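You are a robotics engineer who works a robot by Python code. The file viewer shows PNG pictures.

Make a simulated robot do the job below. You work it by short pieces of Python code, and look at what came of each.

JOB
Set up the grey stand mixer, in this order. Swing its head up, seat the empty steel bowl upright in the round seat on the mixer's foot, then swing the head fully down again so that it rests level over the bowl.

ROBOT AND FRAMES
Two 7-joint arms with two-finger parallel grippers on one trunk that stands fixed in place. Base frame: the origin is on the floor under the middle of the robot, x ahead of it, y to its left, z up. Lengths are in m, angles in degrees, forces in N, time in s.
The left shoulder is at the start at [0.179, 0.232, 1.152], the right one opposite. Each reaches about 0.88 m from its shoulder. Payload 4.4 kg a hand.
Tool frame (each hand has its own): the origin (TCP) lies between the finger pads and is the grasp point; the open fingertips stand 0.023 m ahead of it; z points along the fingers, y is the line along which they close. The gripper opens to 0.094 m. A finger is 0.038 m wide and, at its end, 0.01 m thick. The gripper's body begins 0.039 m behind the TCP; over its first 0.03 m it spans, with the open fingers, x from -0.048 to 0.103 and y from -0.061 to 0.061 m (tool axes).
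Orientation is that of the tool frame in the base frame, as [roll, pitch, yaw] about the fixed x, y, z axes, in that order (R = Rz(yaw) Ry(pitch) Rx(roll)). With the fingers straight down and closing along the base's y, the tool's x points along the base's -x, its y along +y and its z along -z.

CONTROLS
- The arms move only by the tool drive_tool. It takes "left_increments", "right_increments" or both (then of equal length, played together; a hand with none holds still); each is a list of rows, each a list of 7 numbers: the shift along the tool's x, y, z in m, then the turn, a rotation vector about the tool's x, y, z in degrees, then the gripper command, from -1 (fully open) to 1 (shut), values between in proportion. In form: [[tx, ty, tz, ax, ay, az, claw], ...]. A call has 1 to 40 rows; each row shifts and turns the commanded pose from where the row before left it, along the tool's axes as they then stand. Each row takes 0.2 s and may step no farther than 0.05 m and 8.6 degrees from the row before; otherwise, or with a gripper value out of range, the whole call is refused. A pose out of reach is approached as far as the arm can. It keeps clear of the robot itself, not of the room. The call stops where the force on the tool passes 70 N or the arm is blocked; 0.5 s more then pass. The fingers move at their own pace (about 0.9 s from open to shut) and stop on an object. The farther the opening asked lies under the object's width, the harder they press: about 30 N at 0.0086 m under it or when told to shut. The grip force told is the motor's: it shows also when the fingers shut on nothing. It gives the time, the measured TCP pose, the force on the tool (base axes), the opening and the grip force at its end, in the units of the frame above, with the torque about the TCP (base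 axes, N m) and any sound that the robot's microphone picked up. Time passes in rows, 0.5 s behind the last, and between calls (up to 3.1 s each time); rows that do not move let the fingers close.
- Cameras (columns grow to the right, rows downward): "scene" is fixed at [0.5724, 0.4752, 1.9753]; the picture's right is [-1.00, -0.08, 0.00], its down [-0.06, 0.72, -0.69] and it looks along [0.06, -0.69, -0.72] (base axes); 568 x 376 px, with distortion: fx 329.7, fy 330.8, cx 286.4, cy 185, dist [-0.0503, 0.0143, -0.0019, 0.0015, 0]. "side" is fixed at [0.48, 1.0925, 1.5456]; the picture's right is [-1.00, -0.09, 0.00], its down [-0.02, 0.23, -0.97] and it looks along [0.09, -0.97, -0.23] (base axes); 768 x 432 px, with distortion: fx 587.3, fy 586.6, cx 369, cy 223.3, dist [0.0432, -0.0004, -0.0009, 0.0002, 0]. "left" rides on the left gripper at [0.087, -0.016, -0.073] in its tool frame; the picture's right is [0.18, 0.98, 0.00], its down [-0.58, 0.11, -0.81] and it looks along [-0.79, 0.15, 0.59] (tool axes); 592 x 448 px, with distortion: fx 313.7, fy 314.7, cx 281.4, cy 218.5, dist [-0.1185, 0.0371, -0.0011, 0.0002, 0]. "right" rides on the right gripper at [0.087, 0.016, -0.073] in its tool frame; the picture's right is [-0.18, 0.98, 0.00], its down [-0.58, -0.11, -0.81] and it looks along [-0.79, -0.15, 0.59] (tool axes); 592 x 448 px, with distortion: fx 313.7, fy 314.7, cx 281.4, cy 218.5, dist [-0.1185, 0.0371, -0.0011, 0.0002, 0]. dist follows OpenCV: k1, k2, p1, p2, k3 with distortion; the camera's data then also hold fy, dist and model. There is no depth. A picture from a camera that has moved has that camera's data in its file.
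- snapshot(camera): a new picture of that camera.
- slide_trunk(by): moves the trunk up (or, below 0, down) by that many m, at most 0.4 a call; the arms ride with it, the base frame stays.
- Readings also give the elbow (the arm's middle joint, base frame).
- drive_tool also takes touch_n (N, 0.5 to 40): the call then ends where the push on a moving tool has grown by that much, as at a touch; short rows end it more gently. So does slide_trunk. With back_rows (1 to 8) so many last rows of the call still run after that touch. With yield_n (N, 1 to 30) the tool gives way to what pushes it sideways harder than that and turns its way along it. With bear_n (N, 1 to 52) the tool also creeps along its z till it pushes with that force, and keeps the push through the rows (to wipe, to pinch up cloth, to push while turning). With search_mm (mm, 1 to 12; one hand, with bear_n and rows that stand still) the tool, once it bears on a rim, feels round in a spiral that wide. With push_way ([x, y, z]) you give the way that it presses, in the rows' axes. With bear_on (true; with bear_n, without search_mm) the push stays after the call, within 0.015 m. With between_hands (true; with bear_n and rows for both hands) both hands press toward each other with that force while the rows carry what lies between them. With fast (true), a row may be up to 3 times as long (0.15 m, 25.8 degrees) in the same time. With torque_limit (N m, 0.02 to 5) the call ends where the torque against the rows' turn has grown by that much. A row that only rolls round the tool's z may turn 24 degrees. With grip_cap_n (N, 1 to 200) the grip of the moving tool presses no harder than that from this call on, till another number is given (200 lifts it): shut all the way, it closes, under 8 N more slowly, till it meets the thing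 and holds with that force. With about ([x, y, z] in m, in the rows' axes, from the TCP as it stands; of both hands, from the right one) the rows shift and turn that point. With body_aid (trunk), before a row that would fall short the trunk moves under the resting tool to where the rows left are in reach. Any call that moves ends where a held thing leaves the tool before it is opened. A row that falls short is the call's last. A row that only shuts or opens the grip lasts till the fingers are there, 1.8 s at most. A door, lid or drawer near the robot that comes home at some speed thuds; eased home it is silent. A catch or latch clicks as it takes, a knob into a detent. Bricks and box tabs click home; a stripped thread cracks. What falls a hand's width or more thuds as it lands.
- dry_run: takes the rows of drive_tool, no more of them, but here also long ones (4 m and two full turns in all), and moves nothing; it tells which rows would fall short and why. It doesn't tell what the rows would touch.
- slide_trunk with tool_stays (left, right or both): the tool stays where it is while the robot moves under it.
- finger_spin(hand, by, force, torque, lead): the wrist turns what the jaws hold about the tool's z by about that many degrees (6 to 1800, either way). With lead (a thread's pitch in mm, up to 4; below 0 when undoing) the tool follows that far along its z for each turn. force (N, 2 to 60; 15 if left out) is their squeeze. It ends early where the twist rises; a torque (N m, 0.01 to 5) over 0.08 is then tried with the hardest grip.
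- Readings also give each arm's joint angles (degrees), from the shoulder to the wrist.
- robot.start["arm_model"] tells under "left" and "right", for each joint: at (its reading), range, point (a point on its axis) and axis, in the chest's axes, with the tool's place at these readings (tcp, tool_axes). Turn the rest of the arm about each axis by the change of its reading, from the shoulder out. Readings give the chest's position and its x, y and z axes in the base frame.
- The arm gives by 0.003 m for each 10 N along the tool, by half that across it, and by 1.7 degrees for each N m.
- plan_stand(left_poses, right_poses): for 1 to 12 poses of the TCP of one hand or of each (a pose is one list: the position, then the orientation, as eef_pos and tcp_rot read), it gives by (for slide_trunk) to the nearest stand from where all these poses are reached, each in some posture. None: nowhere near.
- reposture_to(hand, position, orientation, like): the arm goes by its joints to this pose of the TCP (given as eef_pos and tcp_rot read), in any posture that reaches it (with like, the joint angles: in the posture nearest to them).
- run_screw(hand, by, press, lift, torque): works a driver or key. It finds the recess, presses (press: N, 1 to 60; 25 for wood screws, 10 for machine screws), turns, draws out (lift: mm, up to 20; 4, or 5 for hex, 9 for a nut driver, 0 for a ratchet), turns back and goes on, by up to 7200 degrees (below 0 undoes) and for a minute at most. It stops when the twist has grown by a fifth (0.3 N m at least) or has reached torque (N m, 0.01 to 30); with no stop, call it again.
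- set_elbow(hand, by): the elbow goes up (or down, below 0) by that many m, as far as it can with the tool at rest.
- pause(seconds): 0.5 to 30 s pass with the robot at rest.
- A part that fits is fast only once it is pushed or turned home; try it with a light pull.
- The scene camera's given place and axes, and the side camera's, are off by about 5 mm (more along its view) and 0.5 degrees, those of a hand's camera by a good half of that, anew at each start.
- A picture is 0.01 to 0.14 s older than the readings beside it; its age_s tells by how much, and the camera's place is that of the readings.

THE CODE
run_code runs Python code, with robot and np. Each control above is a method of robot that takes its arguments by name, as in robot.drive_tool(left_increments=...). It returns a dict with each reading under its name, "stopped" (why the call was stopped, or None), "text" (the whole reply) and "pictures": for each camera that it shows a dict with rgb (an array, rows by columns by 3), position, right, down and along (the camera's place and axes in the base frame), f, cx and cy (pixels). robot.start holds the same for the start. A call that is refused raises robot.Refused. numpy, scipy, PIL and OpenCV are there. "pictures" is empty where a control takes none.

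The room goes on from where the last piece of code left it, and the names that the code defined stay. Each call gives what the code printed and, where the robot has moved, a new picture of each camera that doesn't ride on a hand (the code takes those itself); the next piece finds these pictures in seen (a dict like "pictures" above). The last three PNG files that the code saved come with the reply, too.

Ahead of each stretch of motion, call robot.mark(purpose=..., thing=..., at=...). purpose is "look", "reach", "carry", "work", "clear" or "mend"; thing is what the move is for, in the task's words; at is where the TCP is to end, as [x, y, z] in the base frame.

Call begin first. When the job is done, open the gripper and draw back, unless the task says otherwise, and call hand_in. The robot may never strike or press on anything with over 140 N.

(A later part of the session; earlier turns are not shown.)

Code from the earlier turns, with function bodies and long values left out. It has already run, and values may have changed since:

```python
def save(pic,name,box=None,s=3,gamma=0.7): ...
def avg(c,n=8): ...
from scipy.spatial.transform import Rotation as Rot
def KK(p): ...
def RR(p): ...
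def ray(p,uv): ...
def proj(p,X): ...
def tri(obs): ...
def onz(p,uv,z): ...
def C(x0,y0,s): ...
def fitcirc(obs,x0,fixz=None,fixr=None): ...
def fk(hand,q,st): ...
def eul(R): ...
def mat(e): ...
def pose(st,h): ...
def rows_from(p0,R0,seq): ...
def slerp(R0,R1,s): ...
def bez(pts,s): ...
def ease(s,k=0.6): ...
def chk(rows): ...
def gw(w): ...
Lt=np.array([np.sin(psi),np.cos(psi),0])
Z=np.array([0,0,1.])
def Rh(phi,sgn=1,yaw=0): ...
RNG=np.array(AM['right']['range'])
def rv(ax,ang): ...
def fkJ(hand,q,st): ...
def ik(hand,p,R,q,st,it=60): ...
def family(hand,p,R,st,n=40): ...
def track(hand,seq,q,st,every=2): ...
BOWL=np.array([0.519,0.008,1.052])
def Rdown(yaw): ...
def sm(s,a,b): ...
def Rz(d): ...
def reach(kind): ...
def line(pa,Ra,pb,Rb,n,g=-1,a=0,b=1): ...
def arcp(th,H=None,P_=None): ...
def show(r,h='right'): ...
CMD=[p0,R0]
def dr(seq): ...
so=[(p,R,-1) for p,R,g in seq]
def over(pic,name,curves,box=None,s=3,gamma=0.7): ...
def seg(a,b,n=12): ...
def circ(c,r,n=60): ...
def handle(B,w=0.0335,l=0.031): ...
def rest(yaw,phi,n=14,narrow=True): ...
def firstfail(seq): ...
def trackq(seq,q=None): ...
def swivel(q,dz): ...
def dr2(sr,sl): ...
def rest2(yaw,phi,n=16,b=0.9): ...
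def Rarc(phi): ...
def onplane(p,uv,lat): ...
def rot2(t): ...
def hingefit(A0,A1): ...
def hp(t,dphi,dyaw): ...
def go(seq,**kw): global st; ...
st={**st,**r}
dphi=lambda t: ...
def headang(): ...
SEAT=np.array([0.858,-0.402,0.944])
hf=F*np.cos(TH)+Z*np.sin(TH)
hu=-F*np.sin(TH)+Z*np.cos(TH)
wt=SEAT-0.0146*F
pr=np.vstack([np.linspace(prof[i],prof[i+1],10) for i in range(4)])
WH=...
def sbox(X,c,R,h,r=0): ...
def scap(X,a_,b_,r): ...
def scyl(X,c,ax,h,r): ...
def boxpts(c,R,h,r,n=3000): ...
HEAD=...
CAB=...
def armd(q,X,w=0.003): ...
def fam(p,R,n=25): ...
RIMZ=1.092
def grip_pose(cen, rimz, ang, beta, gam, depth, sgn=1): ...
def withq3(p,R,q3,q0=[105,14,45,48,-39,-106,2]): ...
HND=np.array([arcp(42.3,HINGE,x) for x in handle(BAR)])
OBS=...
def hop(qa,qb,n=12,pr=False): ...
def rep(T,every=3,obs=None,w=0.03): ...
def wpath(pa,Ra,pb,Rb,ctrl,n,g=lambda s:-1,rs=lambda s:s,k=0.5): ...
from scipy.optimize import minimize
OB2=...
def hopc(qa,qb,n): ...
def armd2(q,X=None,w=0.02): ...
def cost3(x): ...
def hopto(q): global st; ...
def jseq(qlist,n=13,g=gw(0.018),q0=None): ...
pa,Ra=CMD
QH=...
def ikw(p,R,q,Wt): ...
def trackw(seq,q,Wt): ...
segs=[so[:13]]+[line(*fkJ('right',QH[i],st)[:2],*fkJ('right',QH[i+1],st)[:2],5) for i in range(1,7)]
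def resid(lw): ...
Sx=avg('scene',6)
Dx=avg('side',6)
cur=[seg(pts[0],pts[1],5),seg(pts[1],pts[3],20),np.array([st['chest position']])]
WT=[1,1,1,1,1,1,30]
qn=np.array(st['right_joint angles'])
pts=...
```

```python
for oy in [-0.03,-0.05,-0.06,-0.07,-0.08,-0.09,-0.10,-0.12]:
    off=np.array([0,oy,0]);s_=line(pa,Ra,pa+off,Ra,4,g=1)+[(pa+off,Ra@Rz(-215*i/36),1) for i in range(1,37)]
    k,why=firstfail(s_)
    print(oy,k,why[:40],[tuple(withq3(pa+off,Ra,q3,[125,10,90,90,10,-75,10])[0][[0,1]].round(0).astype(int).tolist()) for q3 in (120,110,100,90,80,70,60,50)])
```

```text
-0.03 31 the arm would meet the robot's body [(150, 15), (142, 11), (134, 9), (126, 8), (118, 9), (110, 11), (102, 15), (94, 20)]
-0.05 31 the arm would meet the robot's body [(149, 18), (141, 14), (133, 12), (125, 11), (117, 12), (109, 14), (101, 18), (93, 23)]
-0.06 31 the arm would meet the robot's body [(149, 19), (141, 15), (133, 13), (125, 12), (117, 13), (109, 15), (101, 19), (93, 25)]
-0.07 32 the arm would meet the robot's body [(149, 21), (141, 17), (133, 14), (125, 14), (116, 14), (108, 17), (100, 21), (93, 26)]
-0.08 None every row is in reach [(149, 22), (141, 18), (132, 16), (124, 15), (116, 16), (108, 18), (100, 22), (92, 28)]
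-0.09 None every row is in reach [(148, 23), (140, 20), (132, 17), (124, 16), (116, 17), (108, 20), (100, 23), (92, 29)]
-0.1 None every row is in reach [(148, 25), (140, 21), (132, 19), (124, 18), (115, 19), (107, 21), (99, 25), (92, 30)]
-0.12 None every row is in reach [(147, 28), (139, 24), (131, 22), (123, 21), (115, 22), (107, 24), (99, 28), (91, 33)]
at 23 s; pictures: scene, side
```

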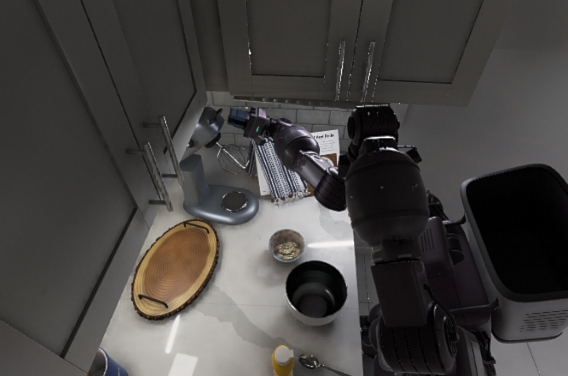

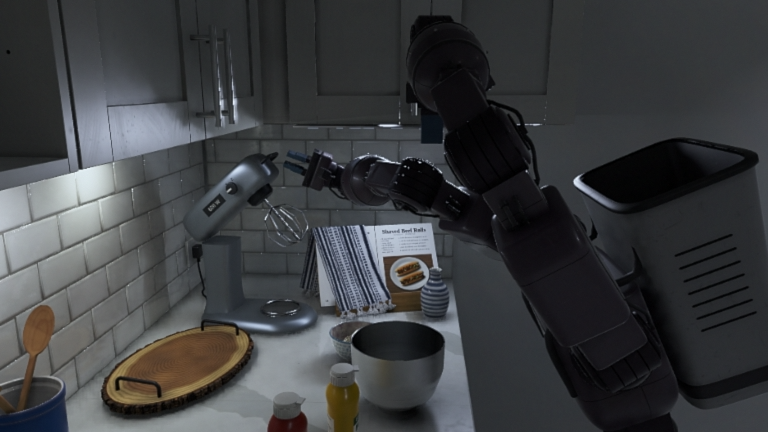

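```python
def armparts(q,X,w=0.003):
    p,R,J,pts=fkJ('right',q,st);axs=J[3:].T;W=pts[5];fd=pts[4]-W;fd/=np.linalg.norm(fd);z=R[:,2]
    d=[sbox(X,p-0.0625*z,R,[0.031,max(0.043,w/2+0.014),0.0235],0.004),scyl(X,p-0.11*z,z,0.03,0.032),scyl(X,W,axs[5],0.042,0.031),scap(X,W+0.075*fd,W+0.125*fd,0.064)]
    return [int(round(1000*x.min())) for x in d]
WIRE=np.array([wt-hu*ax_+r_*(np.cos(t)*hf+np.sin(t)*Lt) for ax_,r_ in pr for t in np.arange(8)*np.pi/4])
for al,sg in [(80,1),(90,1),(100,1),(-90,-1),(-105,-1)]:
  for beta,dep in [(10,.028),(17,.023),(24,.018)]:
      p,R=grip_pose(SEAT,RIMZ+0.01,172.4-al,beta,2,dep,sg);o=''
      for q3 in ((-115,-140) if sg>0 else (-70,-105)):
          q,ok=withq3(p,R,q3,[130,55,-120,55,115,-70,20]);o+=f' | {q[[0,1,3,4,5]].round(0)} {armparts(q,WH)} {armparts(q,WIRE)} {armd(q,HEAD)[0]}'
      print(al,beta,o)
```

```text
80 10  | [133.  61.  63. 117. -72.] [-2, -1, -2, -5] [0, 0, 2, 0] 0.05 | [143.  54.  62. 137. -63.] [-2, -1, -3, 6] [0, 0, 1, 10] 0.051
80 17  | [135.  64.  69. 112. -65.] [-4, 1, -1, 7] [-2, 2, -1, 14] 0.06 | [146.  57.  69. 132. -54.] [-4, 1, -2, 17] [-2, 2, -2, 24] 0.061
80 24  | [136.  67.  75. 106. -58.] [-7, 3, 0, 19] [-4, 4, 0, 23] 0.072 | [148.  60.  74. 125. -47.] [-7, 3, 1, 28] [-4, 4, 1, 34] 0.073
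90 10  | [132.  57.  57. 117. -74.] [1, 3, 1, -11] [8, 3, 7, -9] 0.043 | [141.  51.  56. 138. -65.] [1, 3, 2, 1] [8, 3, 7, 2] 0.043
90 17  | [134.  61.  64. 111. -67.] [-2, 3, 3, -1] [6, 3, 7, 4] 0.053 | [144.  54.  63. 132. -57.] [-2, 3, 2, 11] [6, 3, 7, 14] 0.054
90 24  | [135.  64.  70. 104. -60.] [-4, 6, 6, 11] [4, 6, 7, 17] 0.066 | [146.  57.  69. 124. -49.] [-4, 6, 5, 22] [4, 6, 6, 26] 0.066
100 10  | [130.  54.  49. 118. -76.] [3, 7, 5, -16] [7, 10, 7, -16] 0.034 | [138.  48.  49. 140. -68.] [3, 7, 4, -5] [7, 10, 7, -5] 0.035
100 17  | [132.  57.  57. 111. -69.] [0, 7, 8, -7] [7, 7, 14, -6] 0.047 | [142.  51.  57. 132. -60.] [0, 7, 7, 5] [7, 7, 14, 6] 0.046
100 24  | [134.  60.  64. 103. -64.] [-2, 8, 12, 4] [7, 8, 17, 6] 0.061 | [144.  53.  64. 124. -53.] [-2, 8, 11, 16] [7, 8, 16, 17] 0.06
-90 10  | [108.  70.  47.  93. -88.] [1, 3, 1, 16] [8, 3, 11, 17] 0.054 | [123.  70.  47. 116. -78.] [1, 3, 1, 18] [8, 3, 10, 18] 0.053
-90 17  | [107.  74.  55.  92. -81.] [-2, 3, 1, 32] [6, 3, 13, 32] 0.07 | [124.  74.  55. 112. -70.] [-2, 3, 2, 34] [6, 3, 12, 34] 0.068
-90 24  | [106.  78.  62.  91. -73.] [-4, 6, 3, 47] [4, 6, 8, 47] 0.086 | [125.  78.  62. 108. -62.] [-4, 6, 3, 48] [4, 6, 8, 48] 0.085
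-105 10  | [111.  62.  31.  93. -89.] [4, 10, 6, -3] [7, 14, 7, 0] 0.034 | [121.  62.  31. 121. -82.] [4, 10, 6, -1] [7, 14, 7, 0] 0.033
-105 17  | [109.  68.  42.  96. -82.] [1, 9, 9, 16] [7, 11, 13, 18] 0.049 | [122.  68.  42. 121. -72.] [1, 9, 9, 18] [7, 11, 13, 18] 0.047
-105 24  | [107.  72.  50.  97. -74.] [0, 10, 11, 34] [7, 11, 23, 35] 0.064 | [123.  73.  50. 120. -64.] [0, 10, 11, 35] [7, 11, 22, 35] 0.062
at 23 s; pictures: none, as the robot has not moved
```

```python
BETA,DEP=17,0.023;ang=90
pp,Rp=grip_pose(BOWL,BOWL[2],ang,BETA,0,-0.06)
pg,_=grip_pose(BOWL,BOWL[2],ang,BETA,0,DEP)
pf,Rf=grip_pose(SEAT,RIMZ+0.012,172.4-95,BETA,3,DEP)
car=line(pp,Rp,pg,Rp,3)+line(pg,Rp,pg+0.07*Z,Rp,3)+[(bez([pg+0.07*Z,[0.78,0.08,1.11],pf+0.2*Lt+0.02*Z,pf],i/12),slerp(Rp,Rf,i/12),1) for i in range(1,13)]
for q3 in [-70,-90,-110]:
    qp,ok=withq3(pp,Rp,q3,[120,30,-70,108,100,-90,100]);print(qp.round(0))
    for W_ in ([1,1,1,1,1,1,10],[1,1,3,3,3,3,20]):
        T=trackw(car,qp,W_);print('   ',T[-1][0].round(0),min(armd(t[0],CAB)[0] for t in T))
qp,ok=withq3(pp,Rp,-85,[120,30,-70,108,100,-90,100])
qr=np.array(st['right_joint angles'])
def lim2(q3): return 17.5-7*(max(0,q3-90)/31.5)**2
def cost3(x):
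    qs=[qr,x[:7]*30,x[7:]*30,qp];tot=0
    for qa,qb in zip(qs[:-1],qs[1:]):
        c1,d1,l1,s1=hopc(qa,qb,7)
        tot+=l1+2000*(np.maximum(0,0.033-c1)**2).sum()+200*(max(0,d1-.15)**2+max(0,s1-.03)**2)+0.002*np.linalg.norm(qb-qa)
        for q in np.linspace(qa,qb,12): tot+=0.05*max(0,lim2(q[2])-q[1])**2+0.003*max(0,-q[5]-90-20*(q[6]/55)**2)**2
    return tot
sols=[]
for x0 in [[108,24,60,75,25,-95,25,104,24,-10,80,46,-108,69],[112,24,70,60,25,-90,25,108,20,-20,60,46,-100,69]]:
    s=minimize(cost3,np.array(x0)/30.,method='L-BFGS-B',bounds=[(a_/30,b_/30) for a_,b_ in [(60,148),(17,100),(-140,140),(20,140),(-160,160),(-107,-10),(-160,160)]]*2,options=dict(maxfun=1800,eps=1e-4));sols.append(s);print(s.fun)
s=min(sols,key=lambda s:s.fun);qs=[qr,s.x[:7]*30,s.x[7:]*30,qp]
for qa,qb in zip(qs[:-1],qs[1:]): print(hop(qa,qb,7,True)[1:3])
```

```text
[129.  34. -70. 112.  92. -96. 107.]
    [114.  60. -74.  60.  83. -85.  38.] 0.152
    [120.  61. -86.  61.  91. -80.  39.] 0.143
[147.  37. -90. 112. 103. -77. 104.]
    [ 128.   60. -103.   61.  102.  -73.   38.] 0.094
    [ 141.   54. -134.   60.  125.  -61.   32.] 0.061
[ 165.   34. -110.  112.  117.  -58.   97.]
    [ 139.   55. -130.   60.  122.  -63.   33.] 0.066
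    [ 145.   50. -147.   60.  138.  -57.   27.] 0.049
1.592107453672501
1.6099628061330733
[152.  11. 122.  95.  -7. -78. -21.] tcp [ 0.809 -0.407  1.351] elb [ 0.49 -0.13  1.34] wr [ 0.66 -0.43  1.29] (0.022, 'fing')
[144.  14. 113.  93.   2. -81. -11.] tcp [ 0.796 -0.459  1.358] elb [ 0.52 -0.15  1.3 ] wr [ 0.65 -0.47  1.29] (0.038, 'fing')
[136.  16. 104.  91.  12. -84.  -0.] tcp [ 0.782 -0.493  1.366] elb [ 0.54 -0.18  1.26] wr [ 0.64 -0.51  1.28] (0.036, 'fing')
[128.  19.  96.  89.  22. -88.  10.] tcp [ 0.77  -0.508  1.371] elb [ 0.56 -0.21  1.22] wr [ 0.64 -0.54  1.28] (0.03, 'fing')
[120.  21.  87.  86.  32. -91.  20.] tcp [ 0.764 -0.506  1.37 ] elb [ 0.56 -0.23  1.17] wr [ 0.64 -0.56  1.28] (0.03, 'fing')
[111.  23.  79.  84.  42. -95.  30.] tcp [ 0.763 -0.491  1.359] elb [ 0.56 -0.26  1.13] wr [ 0.64 -0.56  1.28] (0.042, 'fing')
[103.  26.  70.  82.  51. -98.  40.] tcp [ 0.768 -0.468  1.333] elb [ 0.56 -0.29  1.09] wr [ 0.65 -0.57  1.27] (0.049, 'elbow')
[  95.   28.   62.   80.   61. -102.   50.] tcp [ 0.773 -0.442  1.292] elb [ 0.55 -0.32  1.04] wr [ 0.67 -0.56  1.26] (0.033, 'elbow')
(np.float64(0.09864841398901848), np.float64(0.22029973443852507))
[  95.   28.   62.   80.   61. -102.   50.] tcp [ 0.773 -0.442  1.292] elb [ 0.55 -0.32  1.04] wr [ 0.67 -0.56  1.26] (0.033, 'elbow')
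[  94.   29.   50.   84.   64. -103.   53.] tcp [ 0.761 -0.384  1.316] elb [ 0.55 -0.32  1.04] wr [ 0.66 -0.51  1.3 ] (0.034, 'elbow')
[  93.   30.   39.   89.   67. -103.   56.] tcp [ 0.749 -0.318  1.325] elb [ 0.54 -0.32  1.04] wr [ 0.66 -0.45  1.34] (0.034, 'elbow')
[  91.   31.   27.   94.   70. -104.   59.] tcp [ 0.734 -0.248  1.316] elb [ 0.54 -0.33  1.03] wr [ 0.65 -0.38  1.36] (0.034, 'elbow')
[  90.   32.   16.   98.   73. -105.   62.] tcp [ 0.715 -0.18   1.288] elb [ 0.54 -0.33  1.03] wr [ 0.65 -0.31  1.36] (0.034, 'elbow')
[  89.   33.    4.  103.   76. -106.   65.] tcp [ 0.69  -0.118  1.245] elb [ 0.54 -0.33  1.02] wr [ 0.64 -0.24  1.34] (0.033, 'elbow')
[  87.   34.   -7.  108.   78. -106.   68.] tcp [ 0.658 -0.067  1.188] elb [ 0.53 -0.33  1.01] wr [ 0.62 -0.17  1.31] (0.034, 'elbow')
[  86.   35.  -19.  112.   81. -107.   71.] tcp [ 0.618 -0.031  1.122] elb [ 0.53 -0.34  1.  ] wr [ 0.6  -0.12  1.26] (0.035, 'fing')
(np.float64(0.09985600545934528), np.float64(0.5270803011122814))
[  86.   35.  -19.  112.   81. -107.   71.] tcp [ 0.618 -0.031  1.122] elb [ 0.53 -0.34  1.  ] wr [ 0.6  -0.12  1.26] (0.035, 'fing')
[  94.   35.  -28.  112.   84. -103.   76.] tcp [0.592 0.017 1.136] elb [ 0.55 -0.32  1.05] wr [ 0.58 -0.06  1.28] (0.036, 'elbow')
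[ 102.   35.  -38.  112.   87. -100.   81.] tcp [0.566 0.054 1.141] elb [ 0.56 -0.3   1.09] wr [ 0.55 -0.01  1.29] (0.062, 'elbow')
[110.  36. -47. 112.  89. -96.  86.] tcp [0.543 0.081 1.139] elb [ 0.56 -0.29  1.14] wr [0.52 0.03 1.29] (0.062, 'fing')
[118.  36. -57. 112.  92. -92.  91.] tcp [0.526 0.099 1.132] elb [ 0.56 -0.27  1.19] wr [0.5  0.06 1.29] (0.053, 'fing')
[126.  36. -66. 112.  95. -89.  95.] tcp [0.516 0.107 1.124] elb [ 0.55 -0.26  1.24] wr [0.49 0.08 1.28] (0.044, 'fing')
[134.  37. -76. 112.  98. -85. 100.] tcp [0.514 0.106 1.116] elb [ 0.54 -0.25  1.28] wr [0.47 0.09 1.27] (0.037, 'fing')
[143.  37. -85. 112. 100. -81. 105.] tcp [0.519 0.098 1.112] elb [ 0.51 -0.24  1.33] wr [0.47 0.1  1.27] (0.033, 'fing')
(np.float64(0.026933333988500927), np.float64(0.19659184718662928))
at 23 s; pictures: none, as the robot has not moved
```

```python
sols=[]
for x0 in [[100,28,62,78,55,-100,45,102,28,-20,95,65,-105,72],[104,28,62,70,45,-95,35,104,24,-20,80,56,-104,69]]:
    s=minimize(cost3,np.array(x0)/30.,method='L-BFGS-B',bounds=[(a_/30,b_/30) for a_,b_ in [(98,148),(19,100),(-140,140),(20,140),(-160,160),(-106,-10),(-160,160)]]*2,options=dict(maxfun=1800,eps=1e-4));sols.append(s);print(s.fun)
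s=min(sols,key=lambda s:s.fun);qs=[qr,s.x[:7]*30,s.x[7:]*30,qp]
for qa,qb in zip(qs[:-1],qs[1:]): print(hop(qa,qb,7,True)[1:3],hop(qa,qb,40)[0][3:].min())
```

```text
2.4371297202073836
1.6363643847399243
[152.  11. 122.  95.  -7. -78. -21.] tcp [ 0.809 -0.407  1.351] elb [ 0.49 -0.13  1.34] wr [ 0.66 -0.43  1.29] (0.022, 'fing')
[144.  14. 114.  92.   3. -81. -11.] tcp [ 0.802 -0.451  1.361] elb [ 0.52 -0.15  1.3 ] wr [ 0.66 -0.47  1.29] (0.034, 'fing')
[136.  16. 106.  89.  13. -85.  -1.] tcp [ 0.793 -0.478  1.369] elb [ 0.54 -0.18  1.26] wr [ 0.66 -0.5   1.28] (0.032, 'fing')
[129.  18.  98.  86.  23. -88.   9.] tcp [ 0.786 -0.489  1.373] elb [ 0.55 -0.2   1.22] wr [ 0.66 -0.53  1.28] (0.029, 'fing')
[121.  20.  90.  83.  33. -92.  19.] tcp [ 0.783 -0.487  1.368] elb [ 0.56 -0.23  1.18] wr [ 0.66 -0.55  1.28] (0.033, 'fing')
[113.  22.  82.  79.  43. -96.  29.] tcp [ 0.784 -0.474  1.353] elb [ 0.57 -0.25  1.14] wr [ 0.67 -0.56  1.27] (0.048, 'fing')
[106.  25.  74.  76.  53. -99.  39.] tcp [ 0.788 -0.456  1.324] elb [ 0.56 -0.28  1.1 ] wr [ 0.69 -0.56  1.26] (0.044, 'fing')
[  98.   27.   66.   73.   63. -103.   49.] tcp [ 0.791 -0.436  1.282] elb [ 0.55 -0.31  1.05] wr [ 0.7  -0.56  1.23] (0.022, 'fing')
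(np.float64(0.08592841861640604), np.float64(0.1948916787188579)) 0.022
[  98.   27.   66.   73.   63. -103.   49.] tcp [ 0.791 -0.436  1.282] elb [ 0.55 -0.31  1.05] wr [ 0.7  -0.56  1.23] (0.022, 'fing')
[  99.   27.   52.   77.   66. -103.   52.] tcp [ 0.784 -0.356  1.326] elb [ 0.55 -0.3   1.06] wr [ 0.71 -0.5   1.31] (0.035, 'elbow')
[  99.   27.   37.   81.   68. -104.   55.] tcp [ 0.771 -0.266  1.349] elb [ 0.56 -0.29  1.07] wr [ 0.7  -0.41  1.36] (0.03, 'wrist')
[ 100.   27.   22.   84.   71. -104.   59.] tcp [ 0.751 -0.173  1.348] elb [ 0.56 -0.28  1.08] wr [ 0.7  -0.32  1.39] (0.037, 'elbow')
[ 100.   27.    8.   88.   73. -105.   62.] tcp [ 0.724 -0.084  1.323] elb [ 0.56 -0.27  1.08] wr [ 0.68 -0.22  1.4 ] (0.038, 'elbow')
[ 101.   27.   -7.   92.   76. -105.   65.] tcp [ 0.691 -0.006  1.276] elb [ 0.56 -0.26  1.08] wr [ 0.66 -0.12  1.38] (0.037, 'elbow')
[ 102.   26.  -22.   95.   78. -106.   68.] tcp [0.653 0.053 1.209] elb [ 0.56 -0.25  1.08] wr [ 0.63 -0.04  1.34] (0.035, 'elbow')
[ 102.   26.  -36.   99.   81. -106.   71.] tcp [0.612 0.089 1.13 ] elb [ 0.56 -0.25  1.08] wr [0.6  0.03 1.28] (0.033, 'elbow')
(np.float64(0.14254950644017747), np.float64(0.666386152757688)) 0.02
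[ 102.   26.  -36.   99.   81. -106.   71.] tcp [0.612 0.089 1.13 ] elb [ 0.56 -0.25  1.08] wr [0.6  0.03 1.28] (0.033, 'elbow')
[ 108.   28.  -43.  101.   83. -102.   76.] tcp [0.588 0.108 1.137] elb [ 0.57 -0.24  1.12] wr [0.57 0.06 1.29] (0.053, 'fing')
[114.  29. -50. 103.  86. -99.  81.] tcp [0.566 0.121 1.138] elb [ 0.57 -0.24  1.15] wr [0.54 0.08 1.29] (0.054, 'fing')
[120.  31. -57. 105.  89. -95.  86.] tcp [0.548 0.127 1.135] elb [ 0.56 -0.24  1.19] wr [0.52 0.09 1.29] (0.052, 'fing')
[125.  32. -64. 107.  92. -92.  91.] tcp [0.535 0.128 1.129] elb [ 0.55 -0.24  1.23] wr [0.5  0.1  1.29] (0.048, 'fing')
[131.  34. -71. 109.  95. -88.  95.] tcp [0.525 0.123 1.123] elb [ 0.54 -0.24  1.26] wr [0.49 0.11 1.28] (0.042, 'fing')
[137.  35. -78. 110.  98. -85. 100.] tcp [0.52  0.113 1.117] elb [ 0.53 -0.24  1.3 ] wr [0.48 0.1  1.27] (0.037, 'fing')
[143.  37. -85. 112. 100. -81. 105.] tcp [0.519 0.098 1.112] elb [ 0.51 -0.24  1.33] wr [0.47 0.1  1.27] (0.033, 'fing')
(np.float64(0.03604871121980651), np.float64(0.1304573301352047)) 0.033
at 23 s; pictures: none, as the robot has not moved
```

```python
qs=[qr,np.array([96,28,62,80,61,-102,50.]),np.array([100,30,-34,103,81,-106,71.]),qp]
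okk=True
for qa,qb in zip(qs[:-1],qs[1:]):
    c_,dev,ln,_=hop(qa,qb,40);print(c_[4:].min(),dev);okk&=c_[4:].min()>0.026 and dev<0.17
if okk:
    robot.mark(purpose='reach',thing="the empty steel bowl",at=list(map(float,pg)))
    PH=[]
    for q in qs[1:]:
        if not hopto(q): break
        PH.append(avg('right',3))
PE=avg('right',4);over(PE,'r.png',[circ(BOWL,0.092,120)],None,2)
```

```text
0.028 0.09868867519905776
0.016 0.13455202020809745
0.033 0.03166651776431791
at 23 s; pictures: r.png
```

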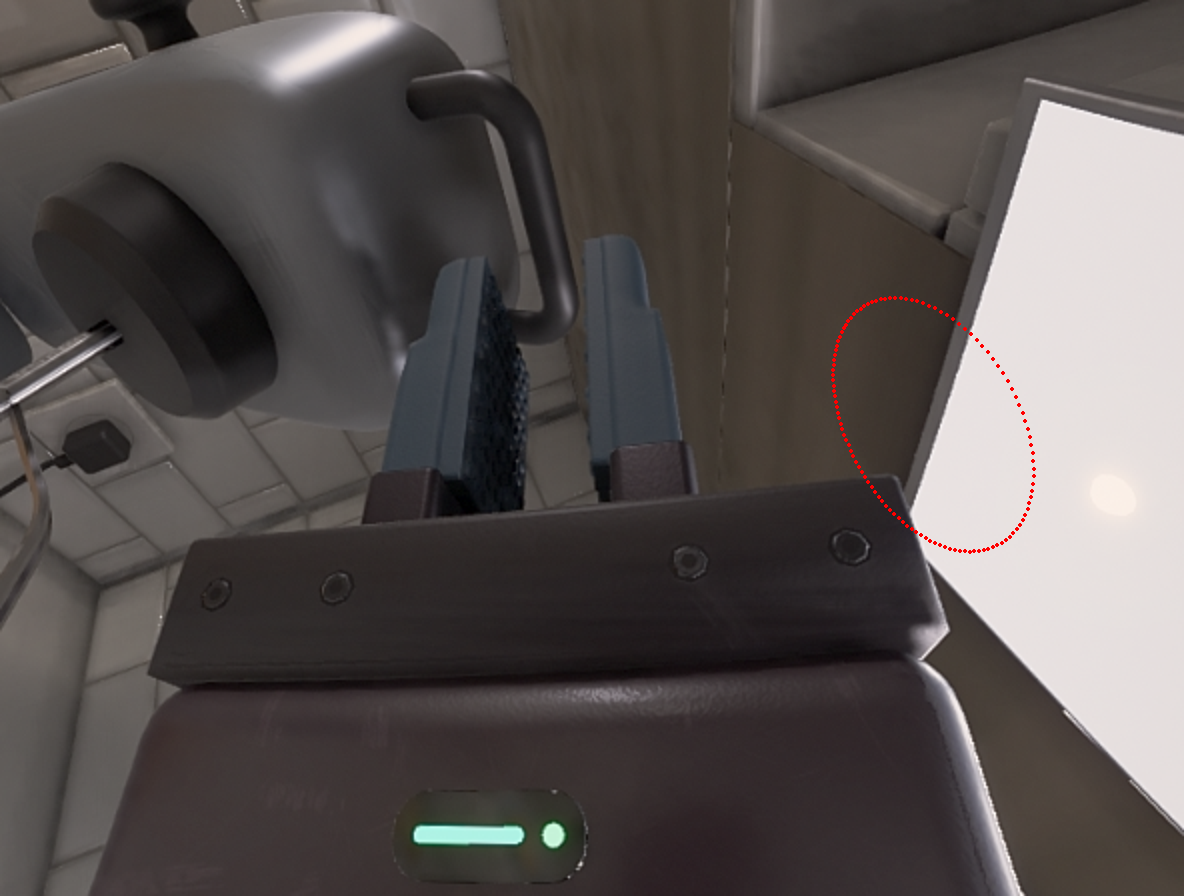

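```python
hop(qs[1],qs[2],20,True)
OB2=np.r_[OB2,HND,HEAD[(HEAD[:,2]>1.3)&(HEAD[:,0]<0.87)]]
def cost3(x):
    qs=[qr,x[:7]*30,x[7:]*30,qp];tot=0
    for qa,qb,n_ in zip(qs[:-1],qs[1:],(7,22,4)):
        c1,d1,l1,s1=hopc(qa,qb,n_)
        tot+=l1+2500*(np.maximum(0,0.033-c1)**2).sum()+200*(max(0,d1-.15)**2+max(0,s1-.03)**2)+0.002*np.linalg.norm(qb-qa)
        for q in np.linspace(qa,qb,12): tot+=0.05*max(0,lim2(q[2])-q[1])**2+0.003*max(0,-q[5]-90-20*(q[6]/55)**2)**2
    return tot
s=minimize(cost3,np.r_[qs[1],qs[2]]/30.,method='L-BFGS-B',bounds=[(a_/30,b_/30) for a_,b_ in [(95,148),(19,100),(-140,140),(20,140),(-160,160),(-106,-10),(-160,160)]]*2,options=dict(maxfun=1200,eps=1e-4));print(s.fun)
qs=[qr,s.x[:7]*30,s.x[7:]*30,qp];print(np.round(qs))
for qa,qb in zip(qs[:-1],qs[1:]): c_,dev,ln,_=hop(qa,qb,40);print(c_[4:].min(),dev,ln)
hop(qs[1],qs[2],10,True);
```

```text
[  96.   28.   62.   80.   61. -102.   50.] tcp [ 0.77  -0.443  1.297] elb [ 0.55 -0.32  1.05] wr [ 0.67 -0.56  1.26] (0.034, 'elbow')
[  96.   28.   57.   81.   62. -102.   51.] tcp [ 0.768 -0.416  1.313] elb [ 0.55 -0.31  1.05] wr [ 0.67 -0.54  1.28] (0.034, 'elbow')
[  96.   28.   52.   82.   63. -102.   52.] tcp [ 0.766 -0.387  1.326] elb [ 0.55 -0.31  1.05] wr [ 0.67 -0.52  1.31] (0.035, 'elbow')
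[  97.   28.   48.   83.   64. -103.   53.] tcp [ 0.764 -0.357  1.337] elb [ 0.55 -0.31  1.06] wr [ 0.67 -0.49  1.33] (0.036, 'elbow')
[  97.   28.   43.   85.   65. -103.   54.] tcp [ 0.76  -0.327  1.345] elb [ 0.55 -0.31  1.06] wr [ 0.67 -0.46  1.34] (0.036, 'elbow')
[  97.   28.   38.   86.   66. -103.   55.] tcp [ 0.756 -0.296  1.35 ] elb [ 0.55 -0.31  1.06] wr [ 0.67 -0.43  1.36] (0.032, 'wrist')
[  97.   29.   33.   87.   67. -103.   56.] tcp [ 0.751 -0.265  1.353] elb [ 0.55 -0.3   1.06] wr [ 0.67 -0.4   1.37] (0.022, 'wrist')
[  97.   29.   28.   88.   68. -103.   57.] tcp [ 0.746 -0.233  1.353] elb [ 0.55 -0.3   1.06] wr [ 0.67 -0.37  1.38] (0.018, 'wrist')
[  98.   29.   24.   89.   69. -104.   58.] tcp [ 0.74  -0.202  1.35 ] elb [ 0.55 -0.3   1.07] wr [ 0.67 -0.34  1.39] (0.027, 'wrist')
[  98.   29.   19.   90.   70. -104.   59.] tcp [ 0.733 -0.172  1.344] elb [ 0.56 -0.3   1.07] wr [ 0.67 -0.31  1.4 ] (0.037, 'elbow')
[  98.   29.   14.   92.   71. -104.   60.] tcp [ 0.725 -0.142  1.336] elb [ 0.56 -0.29  1.07] wr [ 0.66 -0.28  1.4 ] (0.037, 'elbow')
[  98.   29.    9.   93.   72. -104.   62.] tcp [ 0.717 -0.113  1.325] elb [ 0.56 -0.29  1.07] wr [ 0.66 -0.25  1.4 ] (0.037, 'elbow')
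[  98.   29.    4.   94.   73. -104.   63.] tcp [ 0.707 -0.086  1.312] elb [ 0.56 -0.29  1.07] wr [ 0.66 -0.21  1.4 ] (0.037, 'elbow')
[  99.   29.   -0.   95.   74. -105.   64.] tcp [ 0.698 -0.06   1.296] elb [ 0.56 -0.29  1.07] wr [ 0.65 -0.18  1.39] (0.036, 'elbow')
[  99.   29.   -5.   96.   75. -105.   65.] tcp [ 0.687 -0.036  1.278] elb [ 0.56 -0.28  1.07] wr [ 0.65 -0.15  1.38] (0.036, 'elbow')
[  99.   30.  -10.   97.   76. -105.   66.] tcp [ 0.676 -0.014  1.258] elb [ 0.56 -0.28  1.07] wr [ 0.64 -0.12  1.37] (0.035, 'elbow')
[  99.   30.  -15.   98.   77. -105.   67.] tcp [0.665 0.005 1.236] elb [ 0.56 -0.28  1.07] wr [ 0.63 -0.1   1.36] (0.035, 'elbow')
[  99.   30.  -20.  100.   78. -105.   68.] tcp [0.653 0.023 1.212] elb [ 0.56 -0.28  1.07] wr [ 0.63 -0.07  1.34] (0.034, 'elbow')
[ 100.   30.  -24.  101.   79. -106.   69.] tcp [0.64  0.037 1.187] elb [ 0.56 -0.28  1.07] wr [ 0.62 -0.05  1.32] (0.033, 'elbow')
[ 100.   30.  -29.  102.   80. -106.   70.] tcp [0.627 0.049 1.161] elb [ 0.56 -0.28  1.07] wr [ 0.61 -0.02  1.3 ] (0.033, 'elbow')
[ 100.   30.  -34.  103.   81. -106.   71.] tcp [0.614 0.059 1.134] elb [ 0.56 -0.27  1.07] wr [ 0.6  -0.    1.28] (0.032, 'elbow')
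1.609223653766524
[[ 152.   11.  122.   95.   -7.  -78.  -21.]
 [  95.   28.   62.   75.   65. -102.   45.]
 [  95.   34.  -25.   95.   90. -106.   73.]
 [ 143.   37.  -85.  112.  100.  -81.  105.]]
0.023 0.09716087005343076 0.21746561087202332
0.034 0.10938197379129175 0.53635760926598
0.033 0.0472600659403171 0.22034881921699254
[  95.   28.   62.   75.   65. -102.   45.] tcp [ 0.786 -0.437  1.278] elb [ 0.55 -0.32  1.04] wr [ 0.69 -0.56  1.24] (0.023, 'fing')
[  95.   29.   54.   77.   67. -102.   48.] tcp [ 0.782 -0.393  1.303] elb [ 0.55 -0.32  1.05] wr [ 0.7  -0.53  1.28] (0.035, 'elbow')
[  95.   29.   45.   79.   70. -103.   51.] tcp [ 0.776 -0.344  1.319] elb [ 0.55 -0.32  1.05] wr [ 0.7  -0.49  1.31] (0.037, 'elbow')
[  95.   30.   36.   81.   72. -103.   53.] tcp [ 0.769 -0.293  1.326] elb [ 0.55 -0.32  1.05] wr [ 0.7  -0.44  1.34] (0.038, 'elbow')
[  95.   30.   28.   83.   75. -104.   56.] tcp [ 0.761 -0.241  1.324] elb [ 0.55 -0.32  1.05] wr [ 0.7  -0.39  1.36] (0.034, 'wrist')
[  95.   31.   19.   85.   77. -104.   59.] tcp [ 0.75  -0.19   1.314] elb [ 0.55 -0.31  1.06] wr [ 0.7  -0.34  1.37] (0.039, 'elbow')
[  95.   32.   10.   87.   80. -104.   62.] tcp [ 0.737 -0.142  1.294] elb [ 0.55 -0.31  1.06] wr [ 0.7  -0.28  1.37] (0.038, 'elbow')
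[  95.   32.    1.   89.   82. -105.   65.] tcp [ 0.722 -0.097  1.266] elb [ 0.55 -0.31  1.06] wr [ 0.7  -0.23  1.36] (0.037, 'elbow')
[  95.   33.   -7.   91.   85. -105.   67.] tcp [ 0.705 -0.059  1.231] elb [ 0.55 -0.31  1.06] wr [ 0.69 -0.18  1.34] (0.036, 'elbow')
[  95.   33.  -16.   93.   87. -106.   70.] tcp [ 0.685 -0.027  1.19 ] elb [ 0.55 -0.31  1.05] wr [ 0.68 -0.13  1.32] (0.035, 'elbow')
[  95.   34.  -25.   95.   90. -106.   73.] tcp [ 0.663 -0.003  1.144] elb [ 0.55 -0.31  1.05] wr [ 0.67 -0.08  1.28] (0.034, 'elbow')
at 23 s; pictures: none, as the robot has not moved
```

```python
qs[1][3]=76.8
okk=True
for qa,qb in zip(qs[:-1],qs[1:]):
    c_,dev,ln,_=hop(qa,qb,40);print(c_[4:].min(),dev);okk&=c_[4:].min()>=0.025 and dev<0.17
if okk:
    robot.mark(purpose='reach',thing="the empty steel bowl",at=list(map(float,pg)))
    PH=[]
    for q in qs[1:]:
        if not hopto(q): break
        PH.append(avg('right',3))
PE=avg('right',4);over(PE,'r.png',[circ(BOWL,0.092,120)],None,2)
```

```text
0.027 0.09895424000981612
0.032 0.10960470184235874
0.033 0.0472600659403171
t 25.1 stop None pos [0.776, -0.4396, 1.2866] rot [75.0, 0.7, 142.4] F [0.1, -0.1, -0.7] T [0.02, 0.06, -0.01] w 0.0178 0.0 
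   q [150.9, 38.5, 136.8, 76.4, -44.3, -114.3, -19.2] elb [0.488, -0.2956, 1.358] chest [0.1411, -0.0, 1.1229] {}
   joint err 109.0
at 25 s; pictures: scene, side, r.png
```

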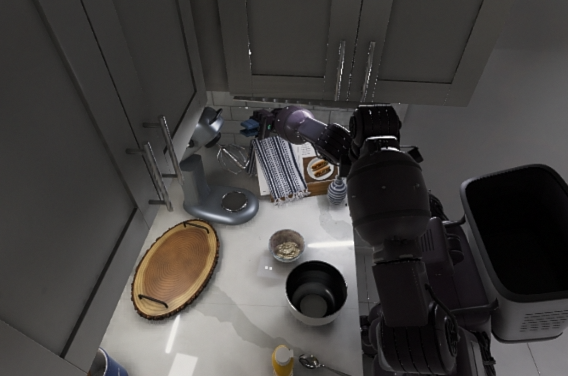

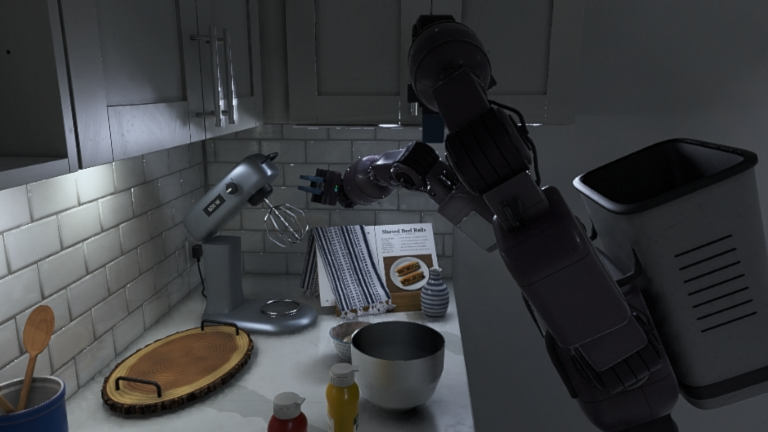

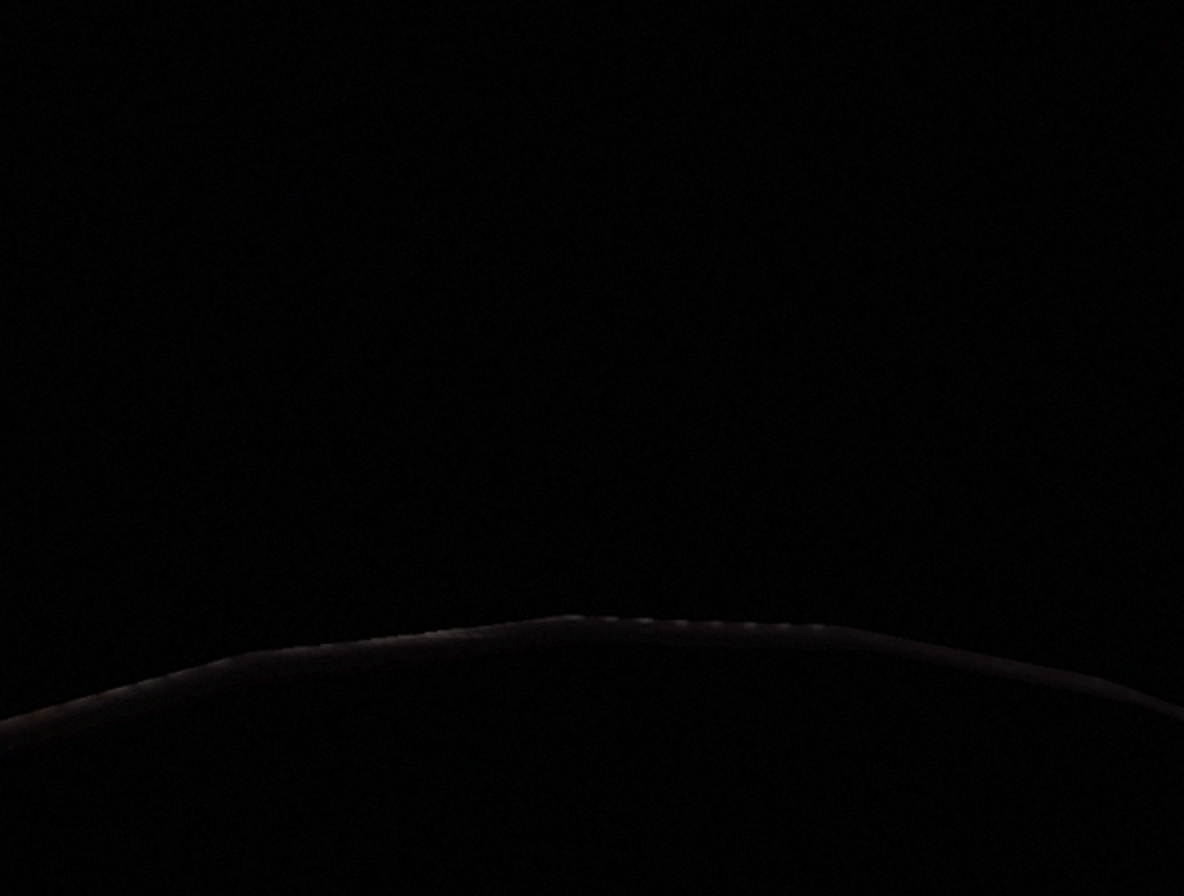

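```python
qn=np.array(st['right_joint angles']);pn,Rn_,_,_=fkJ('right',qn,st)
OBS=np.r_[OBS,HEAD[(HEAD[:,0]<0.93)][::2],WH[::5]]
def sw(p,R,q,to=50):
    for q3 in np.arange(q[2],to,-9):
        q,ok=withq3(p,R,q3,q);print('   ',q.round(0),fkJ('right',q,st)[3][3].round(3),armd(q,OBS,0.018))
    return q
sw(pn,Rn_,qn)
for dy,sh in [(-18,[0.015,-0.03,0.0]),(-25,[0.02,-0.035,0.01])]:
    RA=Rz(dy)@Rn_;pA=pn+sh
    T=trackw(line(pn,Rn_,pA,RA,4),qn,[1,1,2,2,2,2,10]);print(dy,[armd(t[0],OBS,0.018) for t in T]);sw(pA,RA,T[-1][0],40)
```

```text
[ 151.   38.  137.   76.  -44. -114.  -19.] [ 0.49  -0.297  1.355] (0.039, 'fing')
    [ 145.   33.  128.   77.  -31. -120.  -11.] [ 0.514 -0.271  1.324] (0.039, 'fing')
    [ 139.   29.  119.   77.  -16. -123.   -2.] [ 0.534 -0.254  1.287] (0.039, 'fing')
    [ 132.   26.  110.   77.   -1. -124.    7.] [ 0.549 -0.244  1.246] (0.039, 'fing')
    [ 125.   24.  101.   77.   13. -123.   17.] [ 0.559 -0.243  1.204] (0.039, 'fing')
    [ 118.   23.   92.   77.   27. -121.   26.] [ 0.564 -0.249  1.162] (0.039, 'fing')
    [ 111.   23.   83.   77.   39. -116.   33.] [ 0.564 -0.262  1.121] (0.039, 'fing')
    [ 104.   25.   74.   77.   51. -111.   39.] [ 0.56  -0.283  1.084] (0.039, 'fing')
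    [  97.   27.   65.   77.   62. -104.   44.] [ 0.55  -0.309  1.05 ] (0.032, 'elbow')
    [ 91.  31.  56.  77.  72. -96.  48.] [ 0.535 -0.342  1.023] (0.039, 'fing')
-18 [(0.041, 'fing'), (0.043, 'fing'), (0.044, 'fing'), (0.044, 'fing')]
    [ 153.   37.  135.   81.  -38. -101.  -23.] [ 0.485 -0.286  1.365] (0.044, 'fing')
    [ 146.   31.  126.   82.  -26. -106.  -15.] [ 0.512 -0.259  1.33 ] (0.044, 'fing')
    [ 139.   27.  117.   82.  -14. -109.   -6.] [ 0.533 -0.24   1.289] (0.044, 'fing')
    [ 132.   24.  108.   82.   -2. -110.    3.] [ 0.549 -0.231  1.245] (0.044, 'fing')
    [ 125.   22.   99.   82.   10. -110.   12.] [ 0.56  -0.231  1.199] (0.044, 'fing')
    [ 117.   21.   90.   82.   22. -107.   21.] [ 0.565 -0.239  1.154] (0.044, 'fing')
    [ 110.   22.   81.   82.   32. -103.   29.] [ 0.564 -0.255  1.111] (0.044, 'fing')
    [102.  23.  72.  82.  42. -98.  36.] [ 0.558 -0.278  1.071] (0.032, 'elbow')
    [ 95.  26.  63.  82.  52. -92.  42.] [ 0.547 -0.308  1.036] (0.022, 'elbow')
    [ 88.  31.  54.  82.  61. -84.  47.] [ 0.529 -0.345  1.007] (0.044, 'fing')
    [ 82.  37.  45.  82.  71. -75.  50.] [ 0.505 -0.386  0.988] (0.002, 'elbow')
-25 [(0.043, 'fing'), (0.046, 'elbow'), (0.046, 'fing'), (0.046, 'fore')]
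    [154.  35. 135.  84. -36. -94. -24.] [ 0.481 -0.275  1.374] (0.046, 'fore')
    [148.  30. 126.  84. -25. -99. -16.] [ 0.508 -0.246  1.338] (0.046, 'fing')
    [ 141.   25.  117.   84.  -14. -102.   -7.] [ 0.53  -0.228  1.296] (0.046, 'fing')
    [ 133.   22.  108.   84.   -3. -104.    2.] [ 0.547 -0.219  1.251] (0.046, 'fing')
    [ 126.   20.   99.   84.    8. -103.   11.] [ 0.559 -0.219  1.205] (0.046, 'fing')
    [ 118.   19.   90.   85.   18. -101.   19.] [ 0.565 -0.228  1.159] (0.046, 'fing')
    [111.  20.  81.  84.  28. -98.  27.] [ 0.565 -0.244  1.115] (0.046, 'fing')
    [103.  22.  72.  84.  37. -93.  35.] [ 0.56  -0.268  1.074] (0.032, 'elbow')
    [ 96.  25.  63.  84.  46. -87.  41.] [ 0.549 -0.3    1.038] (0.017, 'elbow')
    [ 89.  30.  54.  84.  55. -80.  47.] [ 0.531 -0.338  1.009] (0.038, 'elbow')
    [ 82.  36.  45.  84.  64. -72.  52.] [ 0.508 -0.382  0.989] (0.007, 'elbow')
at 25 s; pictures: none, as the robot has not moved
```

```python
pn,Rn_=CMD
Wn=pn-0.162*Rn_[:,2];RA=Rz(-15)@Rn_;pA=Wn+0.162*RA[:,2]+[0,0,0.012]
s_=[(pn+(pA-pn)*u,slerp(Rn_,RA,u),gw(0.018)) for u in (0.3,0.7,1)]
T=trackw(s_,qn,[1,1,2,2,2,2,10]);cl=[armd(t[0],OBS,0.018) for t in T];print(cl);sw(pA,RA,T[-1][0],50)
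d=dr(s_);print(d)
if d.startswith('every') and min(c_[0] for c_ in cl)>0.025:
    r=go(s_)
    r=robot.set_elbow(hand='right',by=float(1.065-r['right_elbow'][2]));st={**st,**r};show(r)
```

```text
[(0.042, 'fing'), (0.037, 'fing'), (0.032, 'fing')]
    [ 151.   38.  136.   75.  -39. -101.  -20.] [ 0.489 -0.295  1.357] (0.032, 'fing')
    [ 145.   33.  127.   76.  -27. -105.  -12.] [ 0.513 -0.271  1.326] (0.032, 'fing')
    [ 139.   29.  118.   76.  -15. -108.   -4.] [ 0.533 -0.254  1.289] (0.032, 'fing')
    [ 132.   26.  109.   76.   -2. -109.    4.] [ 0.548 -0.246  1.249] (0.032, 'fing')
    [ 125.   24.  100.   76.    9. -109.   13.] [ 0.558 -0.245  1.208] (0.032, 'fing')
    [ 118.   23.   91.   76.   21. -107.   20.] [ 0.564 -0.252  1.166] (0.032, 'fing')
    [ 112.   24.   82.   76.   32. -103.   28.] [ 0.564 -0.266  1.127] (0.032, 'fing')
    [105.  25.  73.  76.  42. -99.  34.] [ 0.56  -0.287  1.09 ] (0.032, 'fing')
    [ 98.  28.  64.  76.  52. -93.  40.] [ 0.55  -0.314  1.057] (0.032, 'fing')
    [ 92.  32.  55.  76.  62. -86.  44.] [ 0.535 -0.347  1.03 ] (0.032, 'fing')
every row is in reach
t 26.2 stop None pos [0.8064, -0.4707, 1.2987] rot [75.1, 0.8, 127.6] F [-0.3, 0.2, 0.1] T [0.01, 0.0, -0.03] w 0.0178 0.0 
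   q [149.9, 37.3, 134.0, 75.2, -36.6, -101.3, -18.6] elb [0.4922, -0.2887, 1.3489] chest [0.1407, -0.0002, 1.1236] {"right joints allow a turn about the tool's z of": [200.0, -210.0]}
t 28.7 stop None pos [0.8059, -0.4687, 1.2995] rot [75.0, 0.8, 127.6] F [0.0, 0.0, -0.6] T [0.01, 0.01, 0.03] w 0.0178 0.1 
   q [99.5, 27.5, 66.0, 75.8, 49.6, -94.2, 38.1] elb [0.5544, -0.309, 1.0656] chest [0.1393, 0.0009, 1.1243] {}
at 29 s; pictures: scene, side
```

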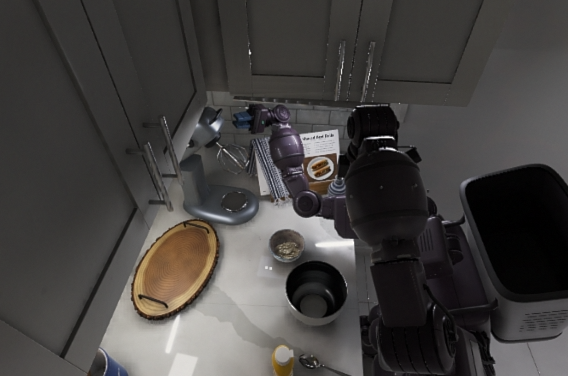

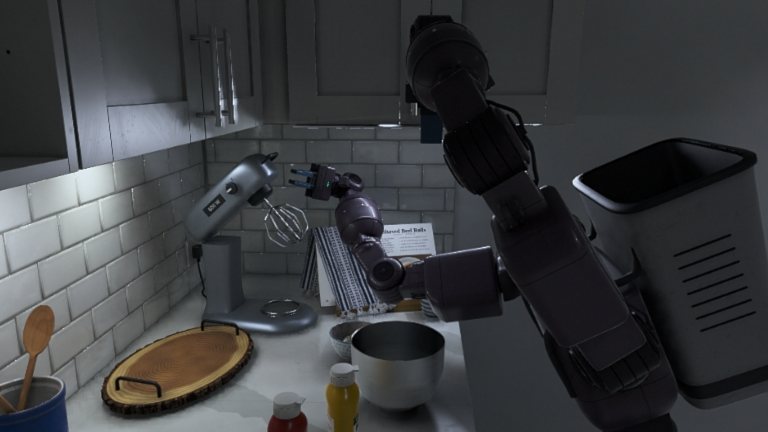

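```python
qn=np.array(st['right_joint angles']);CMD[:]=pose(st,'right')
qa=np.array([96,29,52,82,66,-102,48.]);qb=np.array([95,34,-25,95,90,-104,73.])
sweep=jseq([qa],3)+[(p,R,g) for p,R,g in [(*fkJ('right',q,st)[:2],gw(0.018)) for q in np.linspace(qa,qb,14)[1:]]]
chk(rows_from(*CMD,sweep));print(dr(sweep));print(dr([(p,R,-1) for p,R,g in sweep]))
for W_ in ([1,1,1,1,1,1,10],[1,1,3,3,3,3,20]):
    rep(trackw(sweep,qn,W_),2,w=0.018);print()
qm=np.array([95,31,12,90,80,-103,60.]);hop(qn,qm,10,True);
```

```text
rows 16 max step 0.0387 6.61
every row is in reach
every row is in reach
2 True [ 101.   26.   62.   80.   54. -104.   42.] tcp [ 0.78 -0.42  1.33] elb [ 0.56 -0.29  1.08] wr [ 0.67 -0.54  1.29] (0.043, 'elbow')
4 True [ 103.   23.   56.   83.   56. -111.   45.] tcp [ 0.76 -0.35  1.34] elb [ 0.56 -0.27  1.08] wr [ 0.67 -0.49  1.33] (0.043, 'elbow')
6 True [ 104.   20.   48.   85.   55. -115.   47.] tcp [ 0.75 -0.28  1.35] elb [ 0.56 -0.25  1.09] wr [ 0.68 -0.42  1.36] (0.028, 'wrist')
8 True [ 101.   20.   35.   87.   61. -115.   52.] tcp [ 0.74 -0.21  1.34] elb [ 0.56 -0.24  1.07] wr [ 0.68 -0.35  1.38] (0.027, 'elbow')
10 True [  99.   21.   23.   89.   66. -115.   57.] tcp [ 0.73 -0.14  1.31] elb [ 0.56 -0.24  1.06] wr [ 0.68 -0.28  1.38] (0.013, 'elbow')
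12 True [  96.   21.   10.   91.   71. -115.   62.] tcp [ 0.71 -0.08  1.27] elb [ 0.55 -0.25  1.04] wr [ 0.68 -0.21  1.36] (-0.0, 'elbow')
14 True [  94.   23.   -2.   93.   76. -115.   67.] tcp [ 0.69 -0.03  1.21] elb [ 0.55 -0.25  1.03] wr [ 0.68 -0.14  1.33] (-0.011, 'elbow')
16 True [  92.   24.  -14.   95.   80. -115.   72.] tcp [0.66 0.   1.15] elb [ 0.54 -0.26  1.02] wr [ 0.67 -0.08  1.28] (-0.016, 'elbow')

2 True [ 100.   27.   61.   80.   56. -103.   43.] tcp [ 0.78 -0.42  1.33] elb [ 0.55 -0.3   1.07] wr [ 0.67 -0.54  1.29] (0.041, 'elbow')
4 True [ 100.   25.   53.   83.   60. -108.   47.] tcp [ 0.76 -0.35  1.34] elb [ 0.56 -0.29  1.07] wr [ 0.67 -0.49  1.33] (0.037, 'elbow')
6 True [ 101.   24.   43.   85.   62. -111.   50.] tcp [ 0.75 -0.28  1.35] elb [ 0.56 -0.27  1.07] wr [ 0.68 -0.42  1.36] (0.03, 'wrist')
8 True [ 100.   22.   33.   87.   63. -113.   54.] tcp [ 0.74 -0.21  1.34] elb [ 0.56 -0.25  1.07] wr [ 0.68 -0.35  1.38] (0.025, 'elbow')
10 True [  99.   21.   23.   89.   66. -115.   57.] tcp [ 0.73 -0.14  1.31] elb [ 0.56 -0.24  1.06] wr [ 0.68 -0.28  1.38] (0.013, 'elbow')
12 True [  96.   21.   10.   91.   71. -115.   62.] tcp [ 0.71 -0.08  1.27] elb [ 0.55 -0.25  1.04] wr [ 0.68 -0.21  1.36] (-0.0, 'elbow')
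14 True [  94.   23.   -2.   93.   76. -115.   67.] tcp [ 0.69 -0.03  1.21] elb [ 0.55 -0.25  1.03] wr [ 0.68 -0.14  1.33] (-0.011, 'elbow')
16 True [  92.   24.  -14.   95.   80. -115.   72.] tcp [0.66 0.   1.15] elb [ 0.54 -0.26  1.02] wr [ 0.67 -0.08  1.28] (-0.016, 'elbow')

[100.  28.  66.  76.  50. -94.  38.] tcp [ 0.805 -0.469  1.3  ] elb [ 0.55 -0.31  1.07] wr [ 0.68 -0.57  1.26] (0.033, 'fing')
[ 99.  28.  61.  77.  53. -95.  40.] tcp [ 0.799 -0.442  1.319] elb [ 0.55 -0.31  1.07] wr [ 0.68 -0.55  1.28] (0.028, 'fing')
[ 99.  28.  55.  79.  56. -96.  42.] tcp [ 0.792 -0.412  1.335] elb [ 0.55 -0.31  1.07] wr [ 0.68 -0.52  1.31] (0.035, 'fing')
[ 98.  29.  50.  80.  59. -97.  45.] tcp [ 0.786 -0.38   1.346] elb [ 0.55 -0.31  1.07] wr [ 0.68 -0.5   1.33] (0.043, 'elbow')
[ 98.  29.  44.  81.  62. -98.  47.] tcp [ 0.778 -0.346  1.354] elb [ 0.55 -0.31  1.07] wr [ 0.68 -0.47  1.34] (0.039, 'body')
[ 97.  29.  39.  83.  65. -99.  49.] tcp [ 0.771 -0.311  1.357] elb [ 0.55 -0.31  1.06] wr [ 0.68 -0.45  1.36] (0.032, 'body')
[ 97.  30.  34.  84.  68. -99.  51.] tcp [ 0.763 -0.276  1.356] elb [ 0.55 -0.31  1.06] wr [ 0.68 -0.41  1.37] (0.024, 'wrist')
[  96.   30.   28.   86.   71. -100.   53.] tcp [ 0.754 -0.24   1.351] elb [ 0.55 -0.31  1.06] wr [ 0.68 -0.38  1.37] (0.021, 'wrist')
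[  96.   30.   23.   87.   74. -101.   56.] tcp [ 0.744 -0.206  1.341] elb [ 0.55 -0.31  1.06] wr [ 0.68 -0.35  1.38] (0.034, 'wrist')
[  95.   31.   17.   89.   77. -102.   58.] tcp [ 0.733 -0.173  1.328] elb [ 0.55 -0.31  1.06] wr [ 0.68 -0.32  1.38] (0.038, 'elbow')
[  95.   31.   12.   90.   80. -103.   60.] tcp [ 0.721 -0.141  1.311] elb [ 0.55 -0.31  1.06] wr [ 0.68 -0.28  1.38] (0.036, 'elbow')
at 29 s; pictures: scene, side
```

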